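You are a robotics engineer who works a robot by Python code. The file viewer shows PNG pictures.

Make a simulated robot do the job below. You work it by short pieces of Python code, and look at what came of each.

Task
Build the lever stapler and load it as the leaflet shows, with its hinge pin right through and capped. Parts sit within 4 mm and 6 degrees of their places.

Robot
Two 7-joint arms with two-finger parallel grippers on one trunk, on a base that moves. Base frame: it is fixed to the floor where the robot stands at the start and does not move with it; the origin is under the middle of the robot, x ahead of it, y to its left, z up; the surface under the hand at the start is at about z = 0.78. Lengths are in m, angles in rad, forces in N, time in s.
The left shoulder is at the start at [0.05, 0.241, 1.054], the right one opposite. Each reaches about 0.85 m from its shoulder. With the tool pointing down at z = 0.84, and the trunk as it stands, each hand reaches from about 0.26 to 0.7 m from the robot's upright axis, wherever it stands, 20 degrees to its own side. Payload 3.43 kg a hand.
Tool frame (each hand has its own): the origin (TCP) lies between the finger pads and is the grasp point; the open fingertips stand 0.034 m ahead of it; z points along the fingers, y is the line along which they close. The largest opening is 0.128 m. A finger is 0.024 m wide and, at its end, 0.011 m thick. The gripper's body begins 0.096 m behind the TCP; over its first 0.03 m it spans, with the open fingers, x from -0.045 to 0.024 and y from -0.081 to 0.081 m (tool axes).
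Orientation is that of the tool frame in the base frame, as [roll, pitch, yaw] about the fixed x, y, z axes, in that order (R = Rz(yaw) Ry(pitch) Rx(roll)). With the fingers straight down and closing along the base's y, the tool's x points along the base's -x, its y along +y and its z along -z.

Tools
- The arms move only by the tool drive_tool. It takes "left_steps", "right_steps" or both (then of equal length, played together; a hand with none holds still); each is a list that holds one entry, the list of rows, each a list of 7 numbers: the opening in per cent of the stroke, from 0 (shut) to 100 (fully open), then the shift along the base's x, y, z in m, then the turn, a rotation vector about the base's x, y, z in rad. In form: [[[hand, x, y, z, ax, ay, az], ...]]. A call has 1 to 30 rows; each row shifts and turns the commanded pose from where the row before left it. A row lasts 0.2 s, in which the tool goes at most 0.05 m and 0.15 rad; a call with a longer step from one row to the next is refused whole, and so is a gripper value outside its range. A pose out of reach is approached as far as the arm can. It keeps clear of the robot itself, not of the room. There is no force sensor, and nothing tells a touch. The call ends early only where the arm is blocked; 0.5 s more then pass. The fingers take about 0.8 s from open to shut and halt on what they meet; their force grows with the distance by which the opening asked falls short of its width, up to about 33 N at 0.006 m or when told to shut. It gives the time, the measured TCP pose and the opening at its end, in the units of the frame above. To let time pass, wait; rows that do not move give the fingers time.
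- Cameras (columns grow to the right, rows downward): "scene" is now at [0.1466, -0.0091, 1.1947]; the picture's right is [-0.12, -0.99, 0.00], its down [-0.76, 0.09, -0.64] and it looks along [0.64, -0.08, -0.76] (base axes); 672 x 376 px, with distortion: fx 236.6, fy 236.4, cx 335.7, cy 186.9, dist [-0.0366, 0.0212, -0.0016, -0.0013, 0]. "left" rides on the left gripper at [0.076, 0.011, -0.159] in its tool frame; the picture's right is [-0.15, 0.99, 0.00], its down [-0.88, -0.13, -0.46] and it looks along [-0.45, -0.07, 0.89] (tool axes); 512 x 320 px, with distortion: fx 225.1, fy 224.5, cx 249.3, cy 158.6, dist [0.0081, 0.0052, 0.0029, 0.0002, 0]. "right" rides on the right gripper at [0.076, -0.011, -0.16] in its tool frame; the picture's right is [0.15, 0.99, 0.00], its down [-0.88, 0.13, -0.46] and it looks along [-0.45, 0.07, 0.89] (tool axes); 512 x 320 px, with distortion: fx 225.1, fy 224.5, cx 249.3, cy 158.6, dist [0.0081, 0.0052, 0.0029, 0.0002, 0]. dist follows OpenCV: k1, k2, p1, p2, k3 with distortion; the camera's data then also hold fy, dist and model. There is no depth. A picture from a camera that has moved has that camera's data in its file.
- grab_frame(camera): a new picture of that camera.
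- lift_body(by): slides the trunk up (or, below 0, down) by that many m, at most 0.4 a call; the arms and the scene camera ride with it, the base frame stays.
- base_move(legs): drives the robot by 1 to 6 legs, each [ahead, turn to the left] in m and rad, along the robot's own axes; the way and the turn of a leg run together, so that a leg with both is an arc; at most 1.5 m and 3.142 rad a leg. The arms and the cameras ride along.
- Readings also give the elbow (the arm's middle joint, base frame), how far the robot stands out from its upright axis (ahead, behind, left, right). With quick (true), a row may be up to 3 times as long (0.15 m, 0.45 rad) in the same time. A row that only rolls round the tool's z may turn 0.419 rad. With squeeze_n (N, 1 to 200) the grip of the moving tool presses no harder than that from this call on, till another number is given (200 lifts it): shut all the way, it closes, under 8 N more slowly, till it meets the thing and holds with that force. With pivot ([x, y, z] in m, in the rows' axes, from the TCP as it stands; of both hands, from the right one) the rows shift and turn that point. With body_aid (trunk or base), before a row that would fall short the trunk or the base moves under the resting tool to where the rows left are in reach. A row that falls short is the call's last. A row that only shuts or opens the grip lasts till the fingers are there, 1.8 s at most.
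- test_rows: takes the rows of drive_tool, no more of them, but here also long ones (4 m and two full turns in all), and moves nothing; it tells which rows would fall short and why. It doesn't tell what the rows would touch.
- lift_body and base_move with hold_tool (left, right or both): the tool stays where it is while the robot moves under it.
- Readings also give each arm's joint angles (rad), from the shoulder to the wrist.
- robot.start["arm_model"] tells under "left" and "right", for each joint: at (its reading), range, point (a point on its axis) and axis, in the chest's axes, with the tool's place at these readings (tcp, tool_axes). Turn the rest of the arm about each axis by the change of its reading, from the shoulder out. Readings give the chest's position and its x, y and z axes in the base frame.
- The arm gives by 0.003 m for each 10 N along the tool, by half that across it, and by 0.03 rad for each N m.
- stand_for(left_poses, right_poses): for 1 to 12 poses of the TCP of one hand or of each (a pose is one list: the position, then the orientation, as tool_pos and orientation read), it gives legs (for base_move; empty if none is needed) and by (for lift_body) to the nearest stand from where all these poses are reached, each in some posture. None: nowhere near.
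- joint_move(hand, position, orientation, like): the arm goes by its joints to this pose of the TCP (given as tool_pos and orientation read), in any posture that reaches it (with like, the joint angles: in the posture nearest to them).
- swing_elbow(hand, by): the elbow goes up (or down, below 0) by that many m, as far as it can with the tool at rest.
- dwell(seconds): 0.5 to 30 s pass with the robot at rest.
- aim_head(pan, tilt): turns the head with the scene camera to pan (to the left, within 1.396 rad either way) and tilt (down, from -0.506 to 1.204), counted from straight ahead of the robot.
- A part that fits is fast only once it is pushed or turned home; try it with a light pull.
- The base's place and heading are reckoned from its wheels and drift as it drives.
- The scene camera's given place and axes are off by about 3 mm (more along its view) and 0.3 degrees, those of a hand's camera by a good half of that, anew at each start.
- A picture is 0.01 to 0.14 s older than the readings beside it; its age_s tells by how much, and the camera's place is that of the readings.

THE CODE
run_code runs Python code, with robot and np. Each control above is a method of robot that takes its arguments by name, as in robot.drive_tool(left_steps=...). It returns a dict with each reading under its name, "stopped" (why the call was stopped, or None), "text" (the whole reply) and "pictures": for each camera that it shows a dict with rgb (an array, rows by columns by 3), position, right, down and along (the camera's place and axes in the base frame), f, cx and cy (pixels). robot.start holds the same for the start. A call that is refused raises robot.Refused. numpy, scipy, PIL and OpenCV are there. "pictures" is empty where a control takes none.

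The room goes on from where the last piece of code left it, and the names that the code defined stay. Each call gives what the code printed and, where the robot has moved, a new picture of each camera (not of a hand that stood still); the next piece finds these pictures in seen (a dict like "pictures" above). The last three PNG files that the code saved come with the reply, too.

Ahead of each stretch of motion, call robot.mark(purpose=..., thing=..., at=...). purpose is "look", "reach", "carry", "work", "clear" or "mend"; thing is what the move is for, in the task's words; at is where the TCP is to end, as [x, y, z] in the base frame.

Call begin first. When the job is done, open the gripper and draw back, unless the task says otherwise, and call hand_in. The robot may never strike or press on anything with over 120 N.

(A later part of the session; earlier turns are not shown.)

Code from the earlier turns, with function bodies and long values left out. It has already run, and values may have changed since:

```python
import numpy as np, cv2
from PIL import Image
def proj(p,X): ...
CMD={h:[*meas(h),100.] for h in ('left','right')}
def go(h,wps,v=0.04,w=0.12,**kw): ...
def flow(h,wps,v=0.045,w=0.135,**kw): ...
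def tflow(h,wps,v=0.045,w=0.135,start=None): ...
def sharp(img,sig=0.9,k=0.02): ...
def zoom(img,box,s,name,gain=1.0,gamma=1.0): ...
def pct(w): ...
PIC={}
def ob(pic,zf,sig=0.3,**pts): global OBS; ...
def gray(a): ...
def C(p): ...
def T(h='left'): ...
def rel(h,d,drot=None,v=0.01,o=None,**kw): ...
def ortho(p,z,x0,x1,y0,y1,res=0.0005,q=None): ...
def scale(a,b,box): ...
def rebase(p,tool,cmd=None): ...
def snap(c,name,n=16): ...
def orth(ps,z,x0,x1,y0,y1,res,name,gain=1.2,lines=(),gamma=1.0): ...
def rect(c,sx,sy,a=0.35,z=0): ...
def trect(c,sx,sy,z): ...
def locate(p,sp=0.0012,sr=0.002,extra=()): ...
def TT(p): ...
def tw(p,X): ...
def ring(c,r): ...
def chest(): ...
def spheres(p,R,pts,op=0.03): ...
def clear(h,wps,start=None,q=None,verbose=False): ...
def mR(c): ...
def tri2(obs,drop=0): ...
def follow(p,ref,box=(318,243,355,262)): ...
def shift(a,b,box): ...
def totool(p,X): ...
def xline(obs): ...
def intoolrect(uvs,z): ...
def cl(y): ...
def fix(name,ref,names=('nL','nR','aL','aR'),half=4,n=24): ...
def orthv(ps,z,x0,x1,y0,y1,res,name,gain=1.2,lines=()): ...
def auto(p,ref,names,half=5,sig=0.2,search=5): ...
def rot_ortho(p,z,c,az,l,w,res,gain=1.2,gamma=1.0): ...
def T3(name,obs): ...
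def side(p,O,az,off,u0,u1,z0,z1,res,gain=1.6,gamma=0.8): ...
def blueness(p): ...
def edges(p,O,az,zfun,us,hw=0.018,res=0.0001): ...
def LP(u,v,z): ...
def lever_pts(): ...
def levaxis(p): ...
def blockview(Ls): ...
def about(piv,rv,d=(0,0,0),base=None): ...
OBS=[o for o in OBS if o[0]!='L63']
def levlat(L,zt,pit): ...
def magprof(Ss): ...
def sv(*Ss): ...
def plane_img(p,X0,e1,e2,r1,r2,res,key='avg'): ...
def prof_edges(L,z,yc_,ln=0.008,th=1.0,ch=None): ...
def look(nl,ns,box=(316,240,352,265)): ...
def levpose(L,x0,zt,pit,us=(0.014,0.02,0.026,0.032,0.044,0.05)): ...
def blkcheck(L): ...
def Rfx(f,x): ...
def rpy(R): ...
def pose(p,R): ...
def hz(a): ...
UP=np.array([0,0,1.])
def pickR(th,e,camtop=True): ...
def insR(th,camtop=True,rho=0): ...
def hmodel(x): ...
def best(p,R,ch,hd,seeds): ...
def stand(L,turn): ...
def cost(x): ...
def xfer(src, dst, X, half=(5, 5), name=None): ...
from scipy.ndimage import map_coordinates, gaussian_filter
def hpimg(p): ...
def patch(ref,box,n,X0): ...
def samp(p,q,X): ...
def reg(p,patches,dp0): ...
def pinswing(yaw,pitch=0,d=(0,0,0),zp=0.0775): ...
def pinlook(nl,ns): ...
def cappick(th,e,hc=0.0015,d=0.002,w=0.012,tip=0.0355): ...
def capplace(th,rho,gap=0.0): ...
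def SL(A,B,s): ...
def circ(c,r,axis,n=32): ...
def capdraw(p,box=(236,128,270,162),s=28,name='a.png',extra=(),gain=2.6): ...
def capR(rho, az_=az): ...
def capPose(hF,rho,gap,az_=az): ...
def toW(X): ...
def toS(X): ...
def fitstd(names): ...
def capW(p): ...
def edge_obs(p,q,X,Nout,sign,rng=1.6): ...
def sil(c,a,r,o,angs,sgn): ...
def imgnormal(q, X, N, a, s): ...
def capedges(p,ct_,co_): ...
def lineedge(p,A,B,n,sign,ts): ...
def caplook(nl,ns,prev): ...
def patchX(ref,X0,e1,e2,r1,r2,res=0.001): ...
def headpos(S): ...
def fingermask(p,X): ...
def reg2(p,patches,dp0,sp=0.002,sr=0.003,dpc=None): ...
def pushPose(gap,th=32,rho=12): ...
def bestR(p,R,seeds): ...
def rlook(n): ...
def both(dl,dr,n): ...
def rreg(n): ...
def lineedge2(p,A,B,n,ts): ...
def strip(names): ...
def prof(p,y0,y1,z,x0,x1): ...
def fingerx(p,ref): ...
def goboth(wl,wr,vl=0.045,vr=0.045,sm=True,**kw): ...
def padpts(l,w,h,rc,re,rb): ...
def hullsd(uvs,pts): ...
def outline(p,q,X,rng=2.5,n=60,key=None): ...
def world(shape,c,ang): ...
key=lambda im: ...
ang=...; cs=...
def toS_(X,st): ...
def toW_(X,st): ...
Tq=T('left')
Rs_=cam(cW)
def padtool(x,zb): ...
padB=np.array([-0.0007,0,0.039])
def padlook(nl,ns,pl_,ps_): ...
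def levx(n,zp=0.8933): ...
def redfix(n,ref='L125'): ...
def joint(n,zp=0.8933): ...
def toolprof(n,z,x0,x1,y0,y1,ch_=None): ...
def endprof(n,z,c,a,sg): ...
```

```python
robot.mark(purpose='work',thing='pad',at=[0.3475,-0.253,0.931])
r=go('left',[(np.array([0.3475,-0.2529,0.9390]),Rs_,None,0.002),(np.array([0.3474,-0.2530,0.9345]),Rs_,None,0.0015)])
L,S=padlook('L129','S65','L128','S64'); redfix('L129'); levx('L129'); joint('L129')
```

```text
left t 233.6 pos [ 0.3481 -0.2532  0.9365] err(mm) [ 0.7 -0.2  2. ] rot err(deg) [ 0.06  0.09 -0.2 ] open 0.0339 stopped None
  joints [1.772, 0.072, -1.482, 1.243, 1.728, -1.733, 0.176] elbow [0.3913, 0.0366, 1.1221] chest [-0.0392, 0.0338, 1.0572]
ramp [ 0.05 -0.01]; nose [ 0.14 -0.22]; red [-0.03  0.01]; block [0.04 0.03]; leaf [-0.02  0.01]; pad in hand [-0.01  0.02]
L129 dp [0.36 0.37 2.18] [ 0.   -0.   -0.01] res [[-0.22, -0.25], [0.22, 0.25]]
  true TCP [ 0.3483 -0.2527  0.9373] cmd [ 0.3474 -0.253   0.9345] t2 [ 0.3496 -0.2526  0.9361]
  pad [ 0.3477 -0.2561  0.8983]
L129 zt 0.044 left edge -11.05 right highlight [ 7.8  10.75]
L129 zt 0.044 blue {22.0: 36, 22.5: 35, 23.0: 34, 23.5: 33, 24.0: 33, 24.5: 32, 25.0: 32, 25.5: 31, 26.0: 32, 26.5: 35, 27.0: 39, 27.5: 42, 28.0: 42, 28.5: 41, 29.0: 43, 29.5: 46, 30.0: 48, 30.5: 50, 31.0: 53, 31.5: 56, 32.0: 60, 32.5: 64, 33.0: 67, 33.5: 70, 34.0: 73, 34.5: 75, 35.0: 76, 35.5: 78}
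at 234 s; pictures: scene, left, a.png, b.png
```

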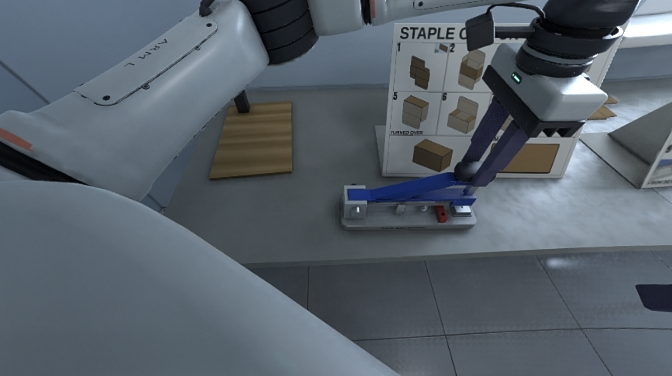

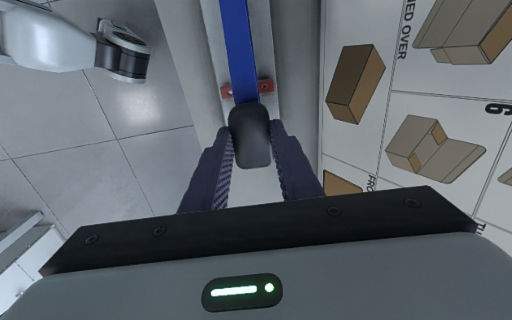

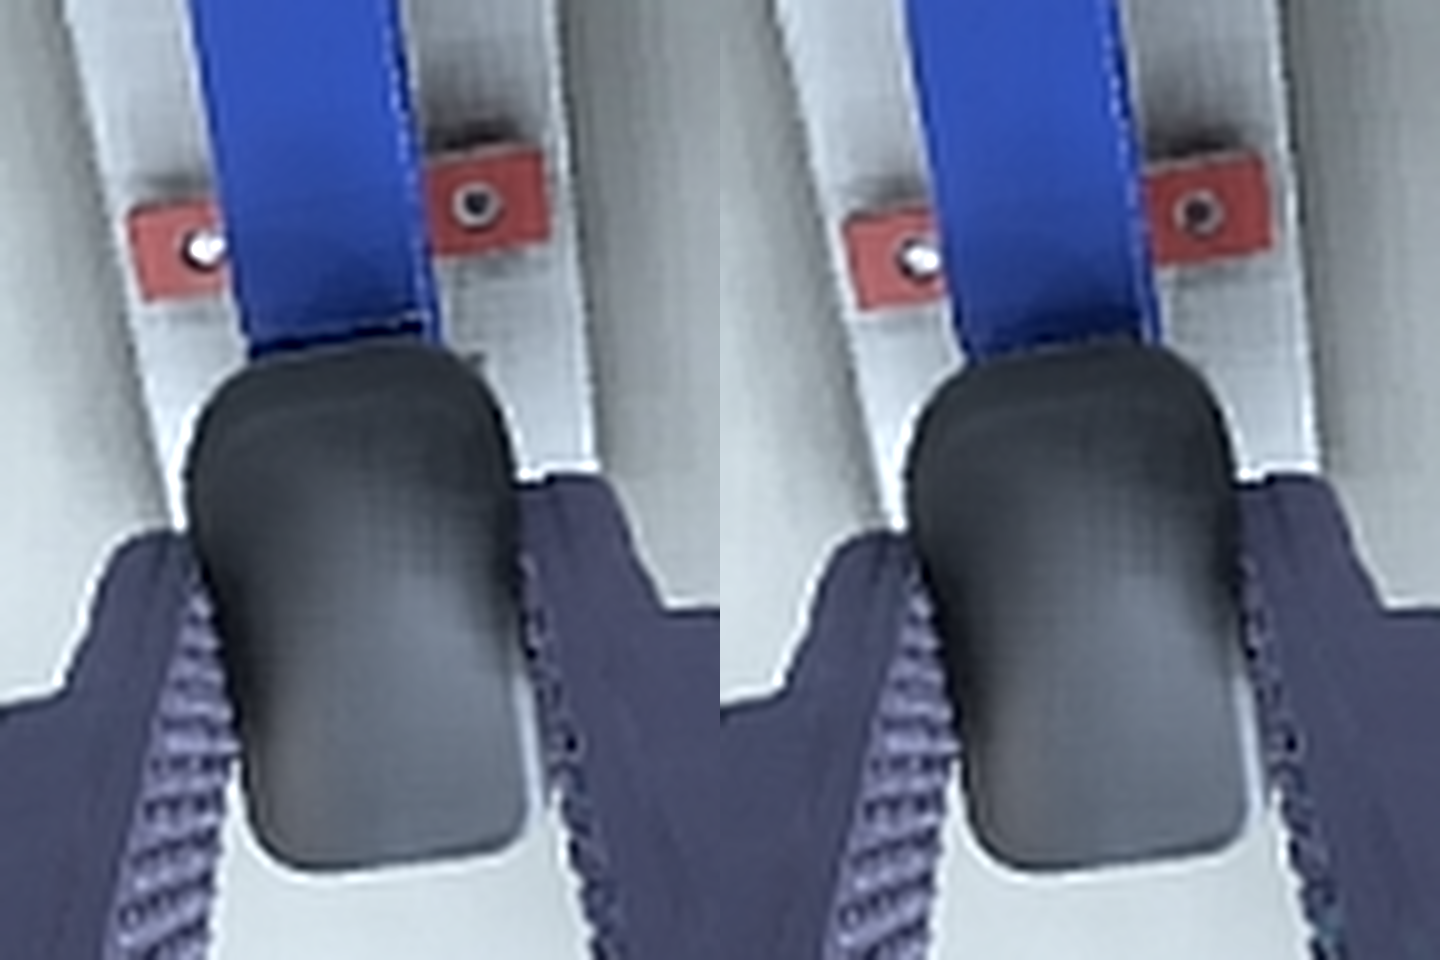

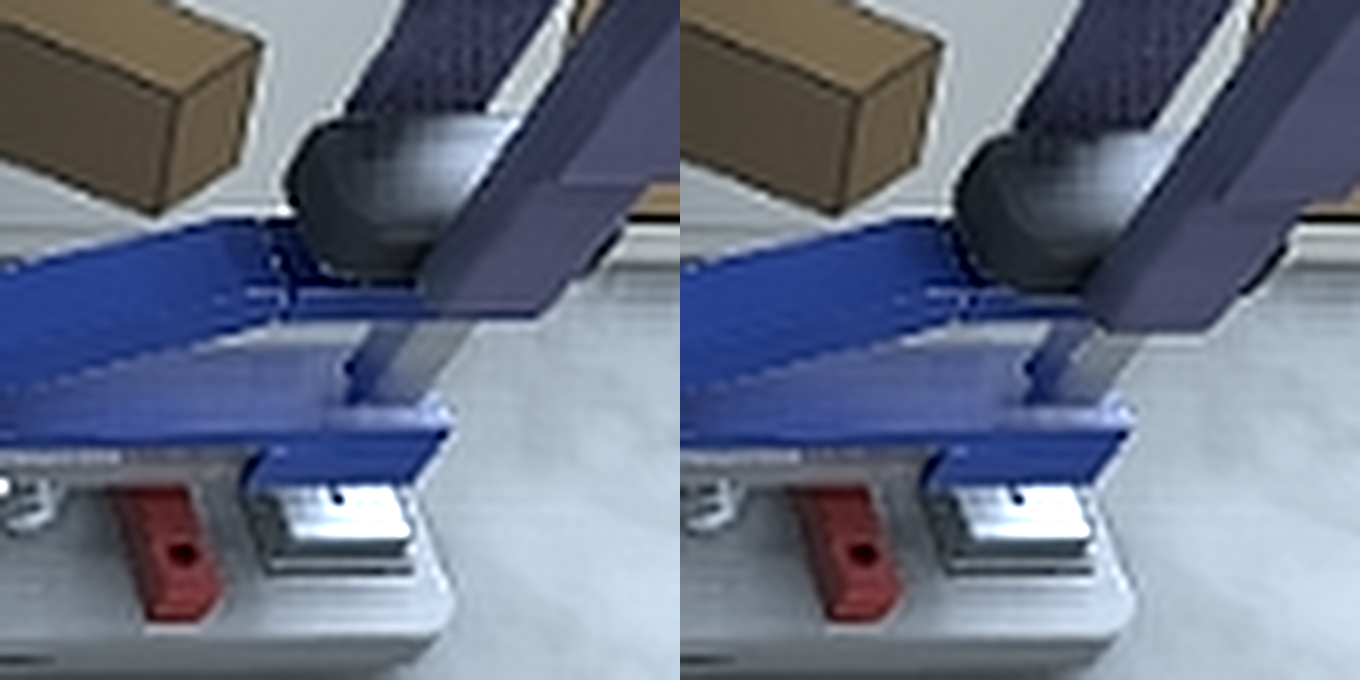

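```python
r=rel('left',[0,0,-0.0095],v=0.003)
L,S=padlook('L130','S66','L129','S65'); redfix('L130','L125'); levx('L130')
```

```text
left t 234.7 pos [ 0.3481 -0.2533  0.9308] err(mm) [ 0.7 -0.3  5.8] rot err(deg) [ 0.05 -0.15 -0.2 ] open 0.0339 stopped None
  joints [1.787, 0.073, -1.511, 1.244, 1.749, -1.71, 0.175] elbow [0.3918, 0.0427, 1.1235] chest [-0.0389, 0.0345, 1.0557]
ramp [ 0.25 -0.64]; nose [ 0.64 -0.62]; red [ 0.49 -0.84]; block [ 0.13 -0.76]; leaf [ 0.37 -1.25]; pad in hand [-0.02 -0.01]
L130 dp [-0.45  0.15  0.95] [ 0.   -0.   -0.01] res [[-0.1, -0.16], [0.1, 0.16]]
  true TCP [ 0.3476 -0.2531  0.9317] cmd [ 0.3474 -0.253   0.925 ] t2 [ 0.3489 -0.2533  0.9324]
  pad [ 0.3472 -0.2566  0.8927]
L130 zt 0.0384 left edge -10.85 right highlight [ 7.95 10.6 ]
at 235 s; pictures: scene, left, a.png, b.png
```

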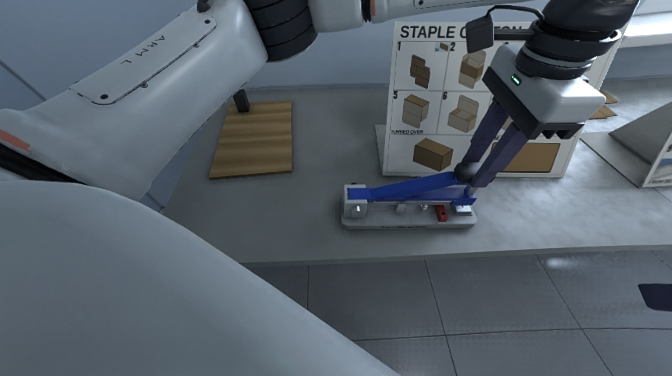

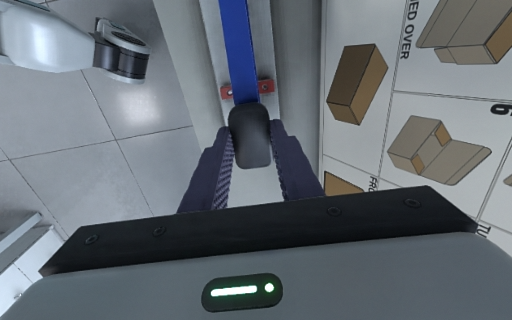

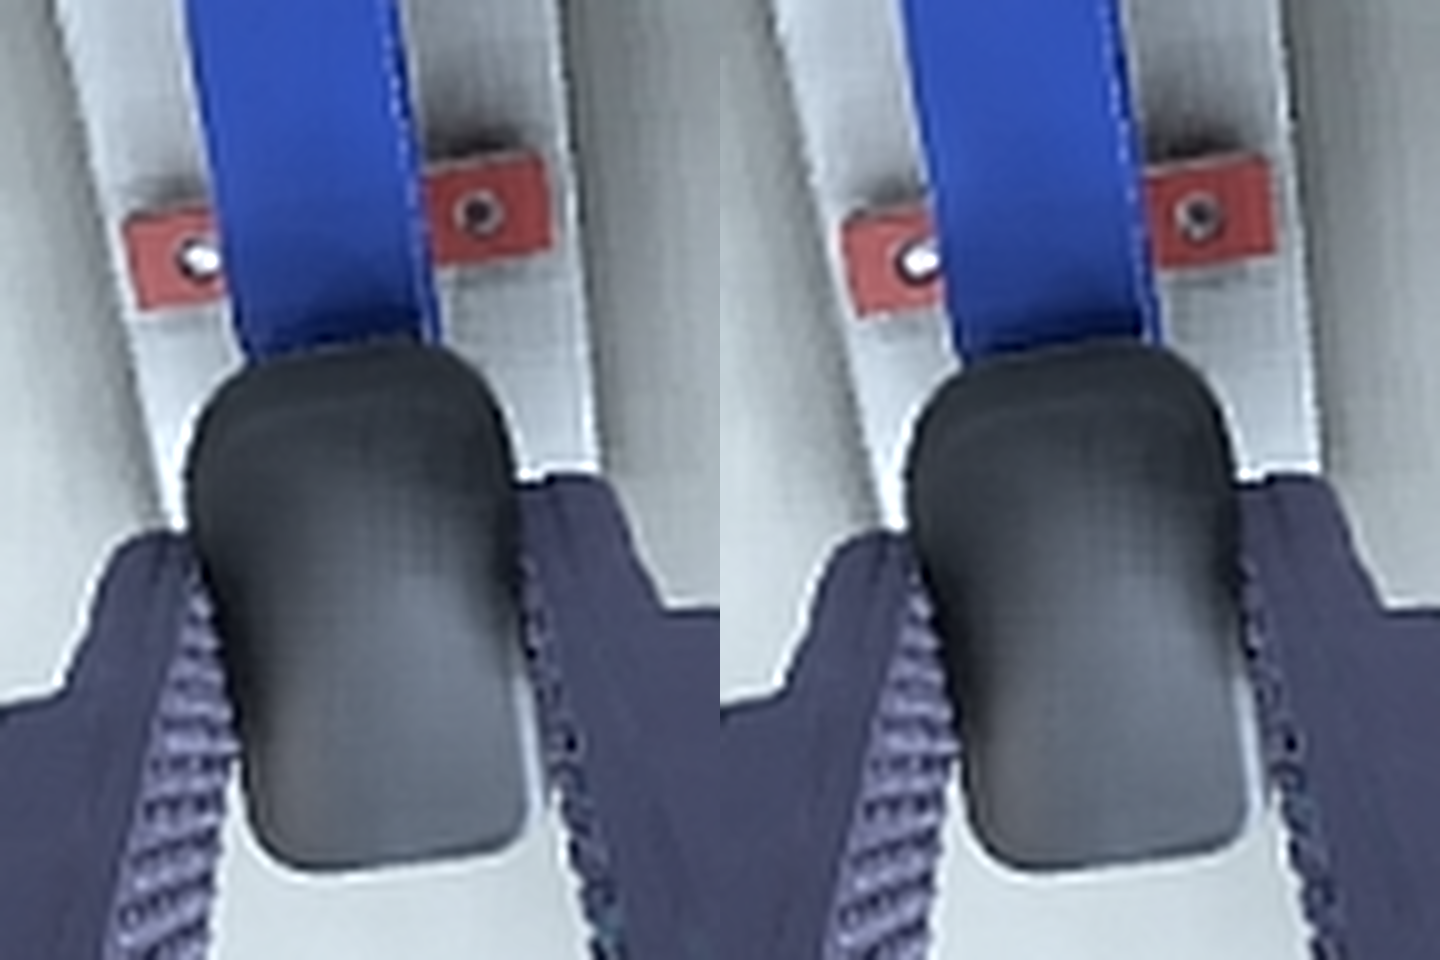

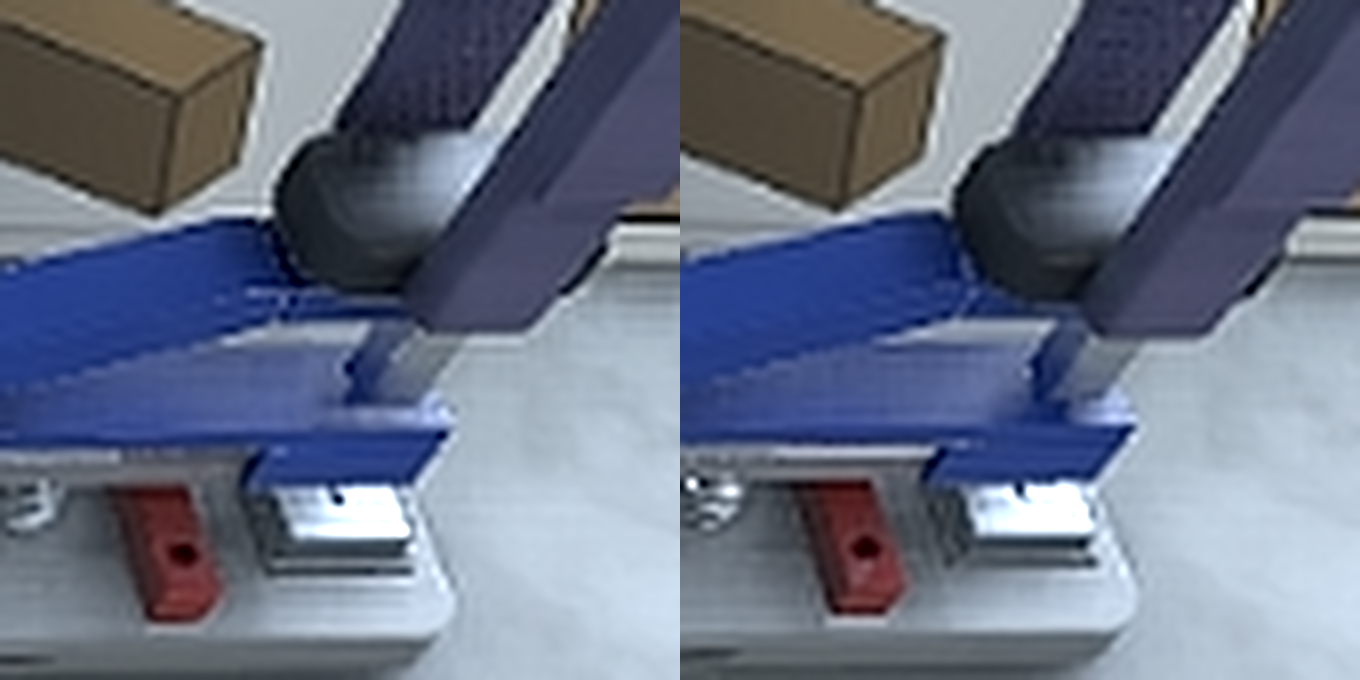

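```python
p0=np.array([0.3474,-0.2530,0.9305])
st=[p0,Rs_,pct(0.06)]
for end in ([0.30,-0.15,1.02],[0.28,-0.12,1.0],[0.31,-0.18,1.02]):
    wps=[(p0+[0,0,0.06],Rs_,pct(0.09)),(np.array(end),Rs_,100)]
    t=tflow('left',wps,start=st); print(t['text'][:300])
    clear('left',wps,start=st)
```

```text
5 rows
every row is in reach
every row is in reach
leaflet clearance (0.09608148573674845, 'finger', 0) lowest (np.float64(1.0371770892711227), 'body', 0) q end [ 1.94  0.32 -1.36  1.67  1.97 -1.84  0.43] elbow [0.4122 0.1147 1.1682]
6 rows
every row is in reach
every row is in reach
leaflet clearance (0.09519654445059472, 'finger', 0) lowest (np.float64(1.0352726068413836), 'body', 0) q end [ 1.92  0.39 -1.36  1.85  1.99 -1.8   0.54] elbow [0.4209 0.1345 1.1606]
5 rows
every row is in reach
every row is in reach
leaflet clearance (0.09392956553069538, 'finger', 0) lowest (np.float64(1.032749215050818), 'body', 0) q end [ 1.93  0.24 -1.38  1.53  1.93 -1.85  0.37] elbow [0.4035 0.0917 1.1679]
at 235 s; pictures: scene
```

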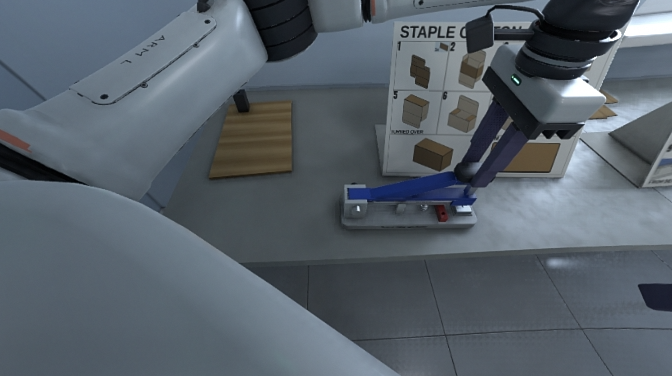

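```python
robot.mark(purpose='clear',thing='pad',at=[0.30,-0.15,1.02])
r=go('left',[(np.array([0.3474,-0.2530,0.9300]),Rs_,0,0.005),(None,None,pct(0.07),0.05),(None,None,pct(0.07),0.05),(None,None,pct(0.07),0.05)])
print(r['left_opening'],r['left_tool_pos'])
if r['left_opening']>0.05:
    wps=[(np.array([0.3474,-0.2530,0.99]),Rs_,pct(0.09)),(np.array([0.30,-0.15,1.02]),Rs_,100)]
    r=flow('left',wps,v=0.04)
    pL=snap('left','L131',16); pS=snap('scene','S67',16)
    zoom(pS['sh'],(325,140,505,245),6,'s67.png',gain=1.4)
    zoom(pL['sh'],(0,0,512,320),2,'l131.png',gain=1.2)
```

```text
left t 236.0 pos [ 0.3469 -0.253   0.9313] err(mm) [-0.5  0.   1.3] rot err(deg) [ 0.05 -0.26 -0.2 ] open 0.0698 stopped None
  joints [1.785, 0.077, -1.511, 1.253, 1.747, -1.709, 0.178] elbow [0.3884, 0.0434, 1.1205] chest [-0.0384, 0.0342, 1.0556]
0.0698 [0.3469, -0.253, 0.9313]
left t 237.7 pos [ 0.3025 -0.1484  1.021 ] err(mm) [2.5 1.6 1. ] rot err(deg) [-0.24 -0.31 -0.14] open 0.1279 stopped None
  joints [2.032, 0.332, -1.47, 1.669, 2.03, -1.763, 0.389] elbow [0.4033, 0.1253, 1.1903] chest [-0.0391, 0.034, 1.0554]
at 238 s; pictures: scene, left, s67.png, l131.png
```

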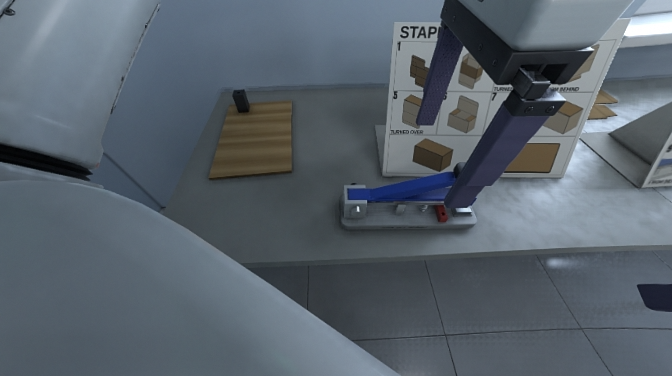

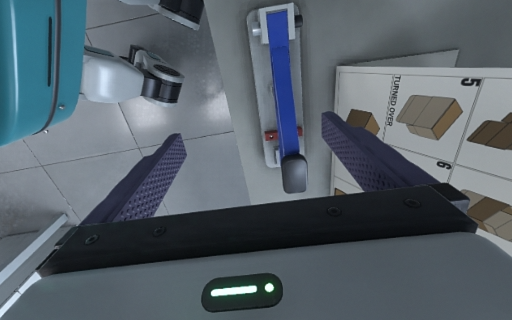

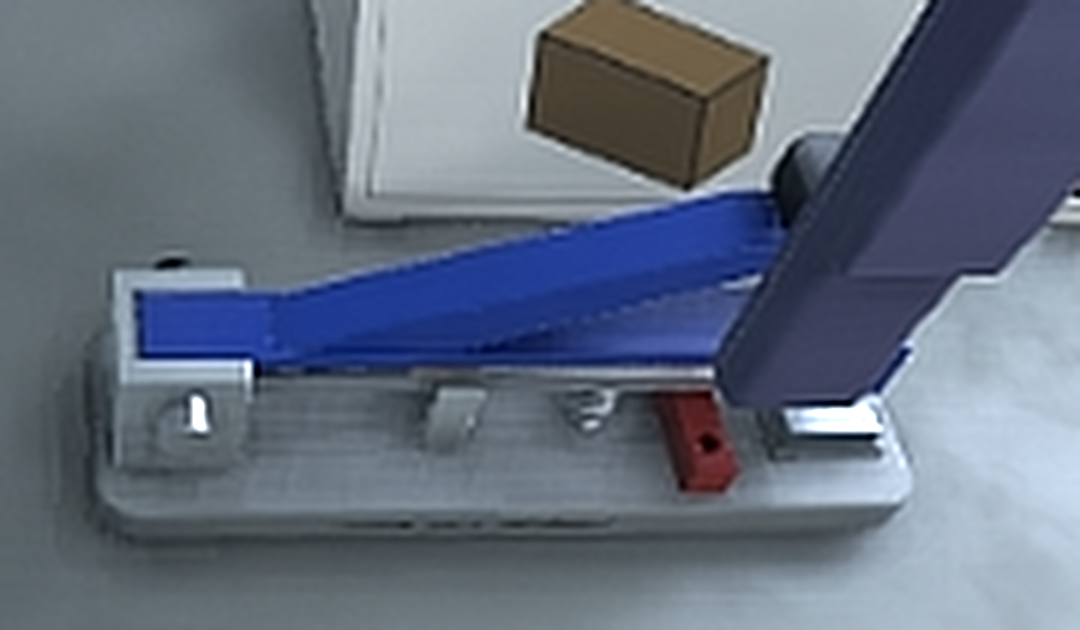

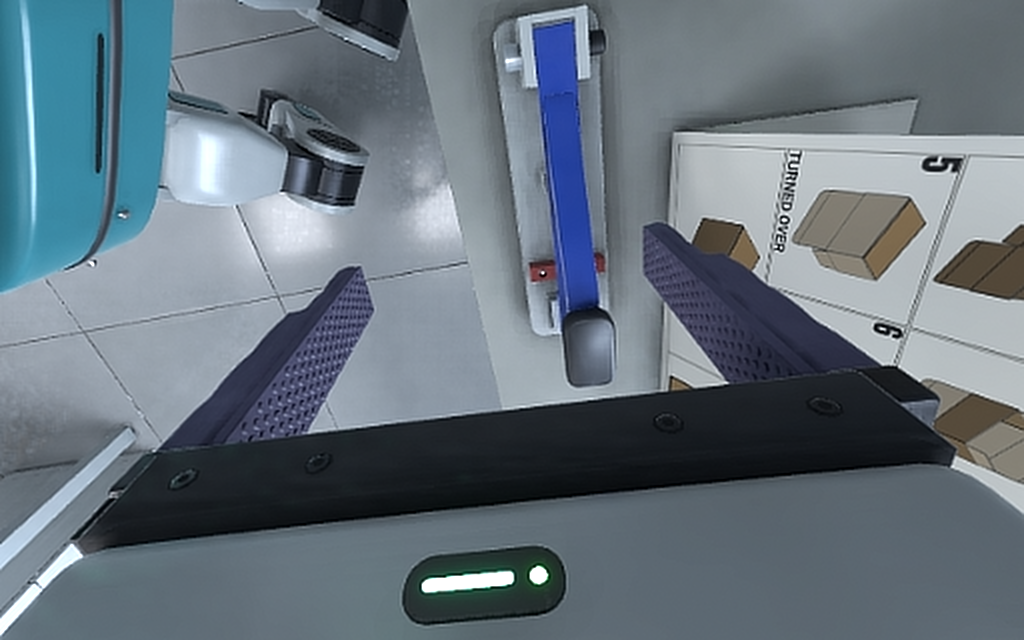

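```python
pL=snap('left','L132',32); pR=snap('right','R31',24)
zoom(pL['sh'],(235,0,325,200),6,'l132.png',gain=1.2)
zoom(pL['sh'],(240,0,312,52),14,'l132b.png',gain=1.3)
zoom(pR['sh'],(0,0,512,320),2,'r31.png',gain=1.3)
```

```text
at 238 s; pictures: l132.png, l132b.png, r31.png
```

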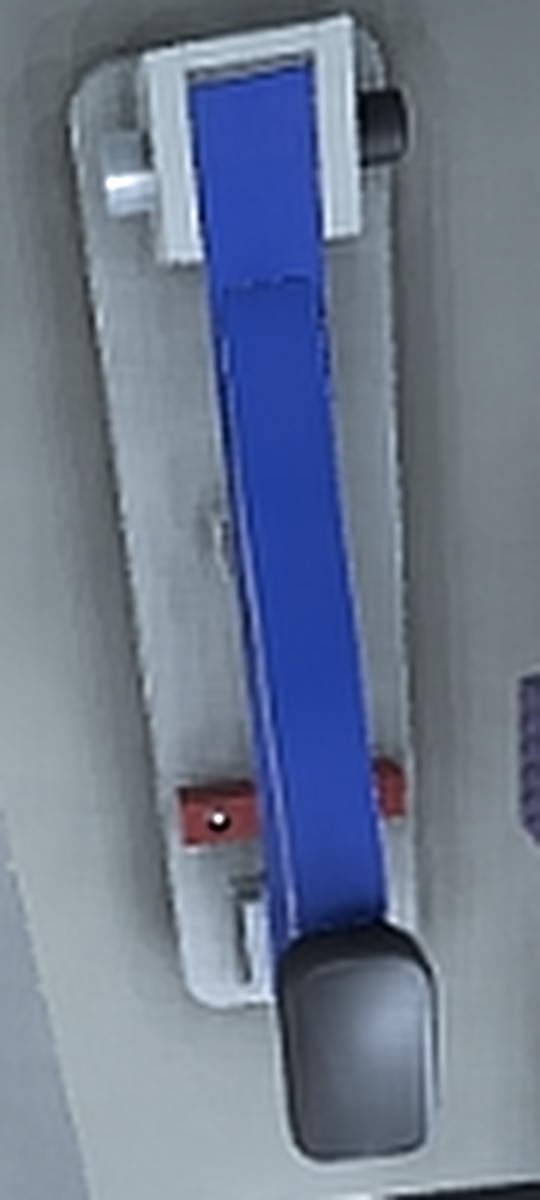

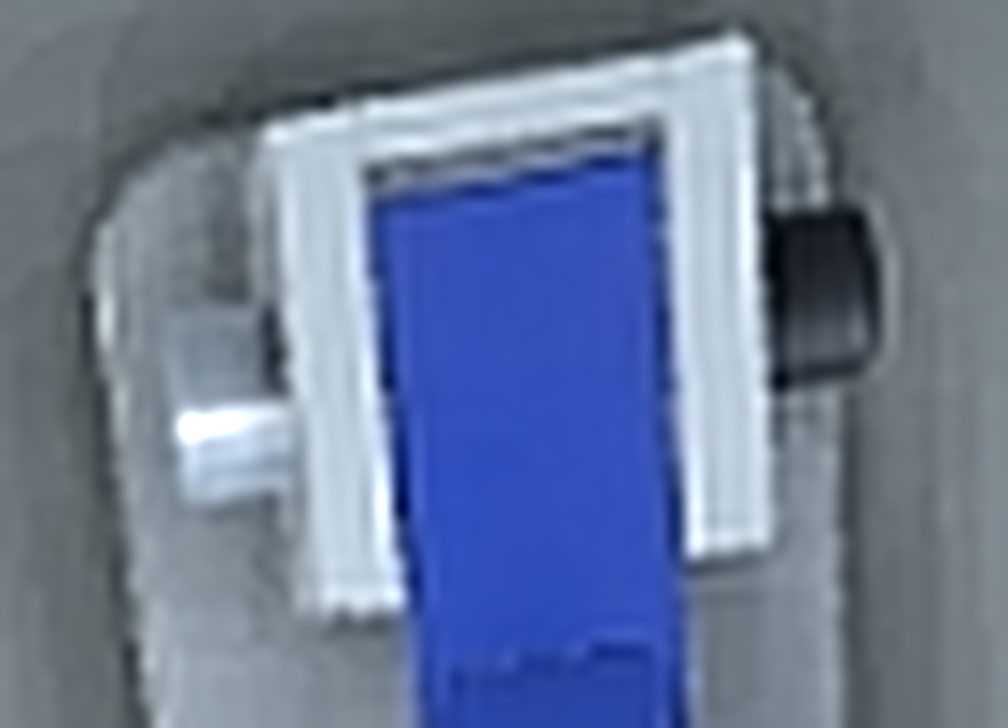

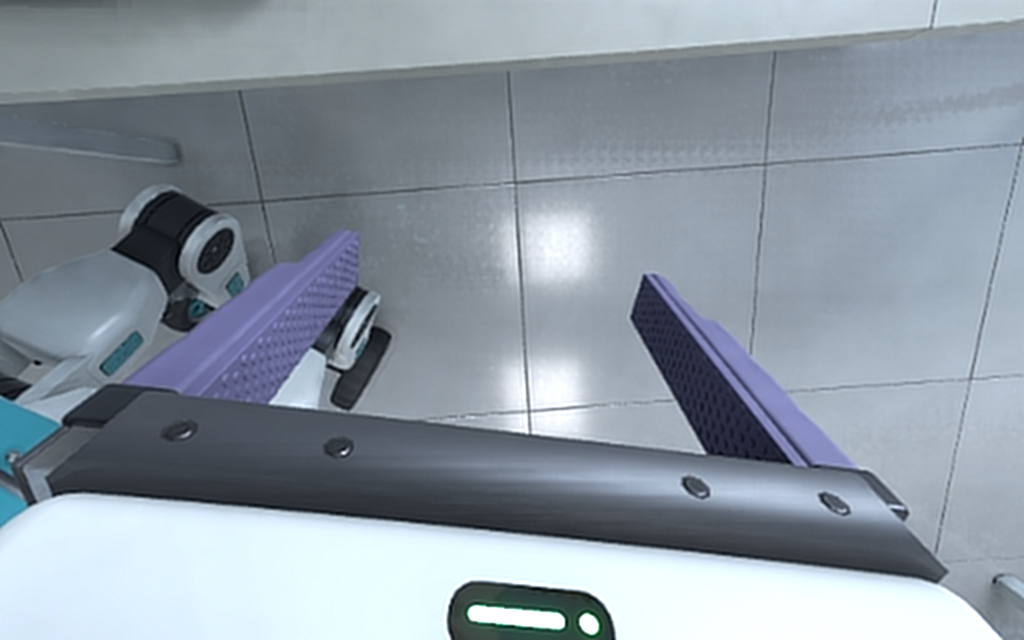

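```python
ims=[]
for z in (0.905,0.85):
    im=ortho(PIC['L132'],z,0.29,0.40,-0.30,0.02,res=0.0003)
    ims.append(np.clip(im*1.3,0,255).astype(np.uint8))
Image.fromarray(np.vstack(ims)).save('o.png')
S=snap('scene','S68',40); S['sh']=sharp(S['avg'],0.55,0.03)
a=zoom(PIC['S66']['sh'],(430,150,490,215),10,'b.png',1.5,0.85); b=zoom(S['sh'],(430,150,490,215),10,'b.png',1.5,0.85); Image.fromarray(np.hstack([a,b])).save('b.png')
for n,bx in dict(ramp=(405,168,445,192),red=(432,203,444,224),block=(340,182,370,204),leaf=(395,100,415,170)).items():
    try: print(n,np.round(shift(PIC['S66']['avg'],S['avg'],bx),2),end='; ')
    except cv2.error: print(n,'x')
```

```text
ramp [-0.09  0.25]; red [-0.27  0.37]; block [-0.15  0.44]; leaf [-0.2   0.07];
at 238 s; pictures: o.png, b.png
```

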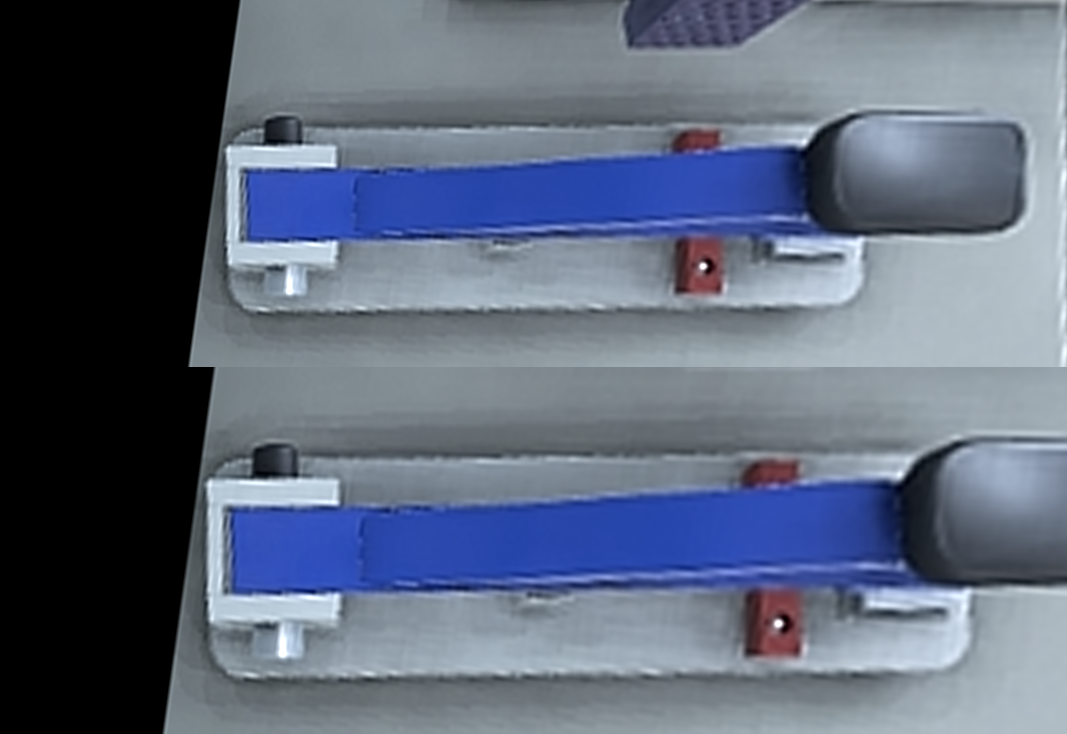

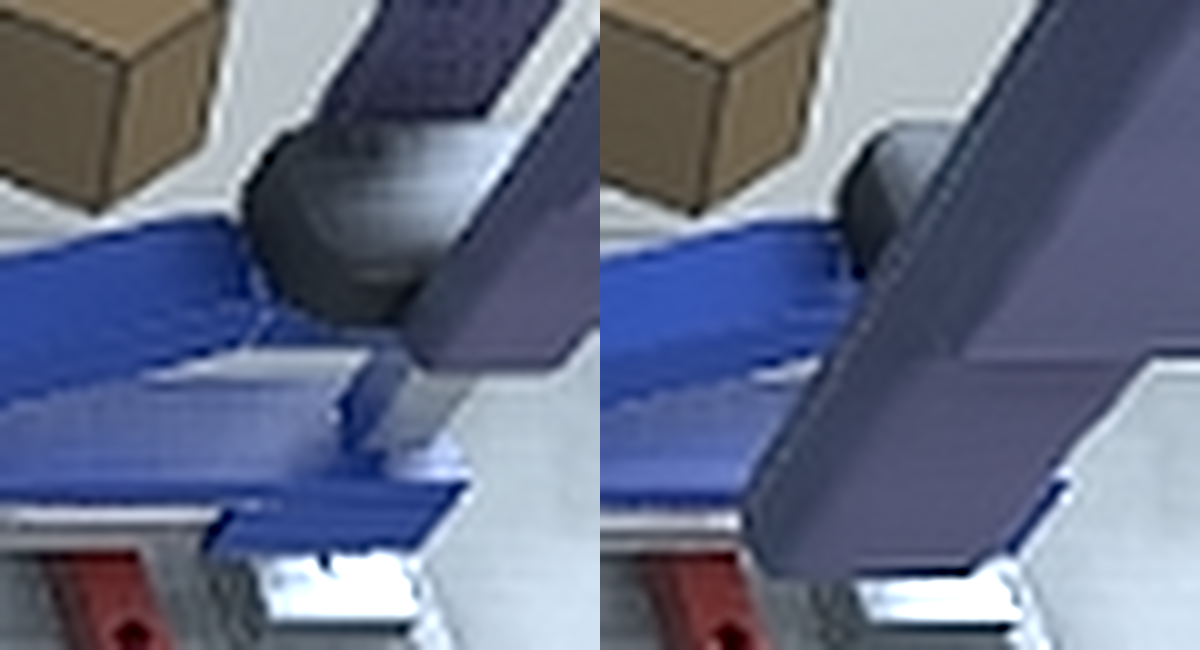

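Request:
hand_in()

```text
Handed in.
```

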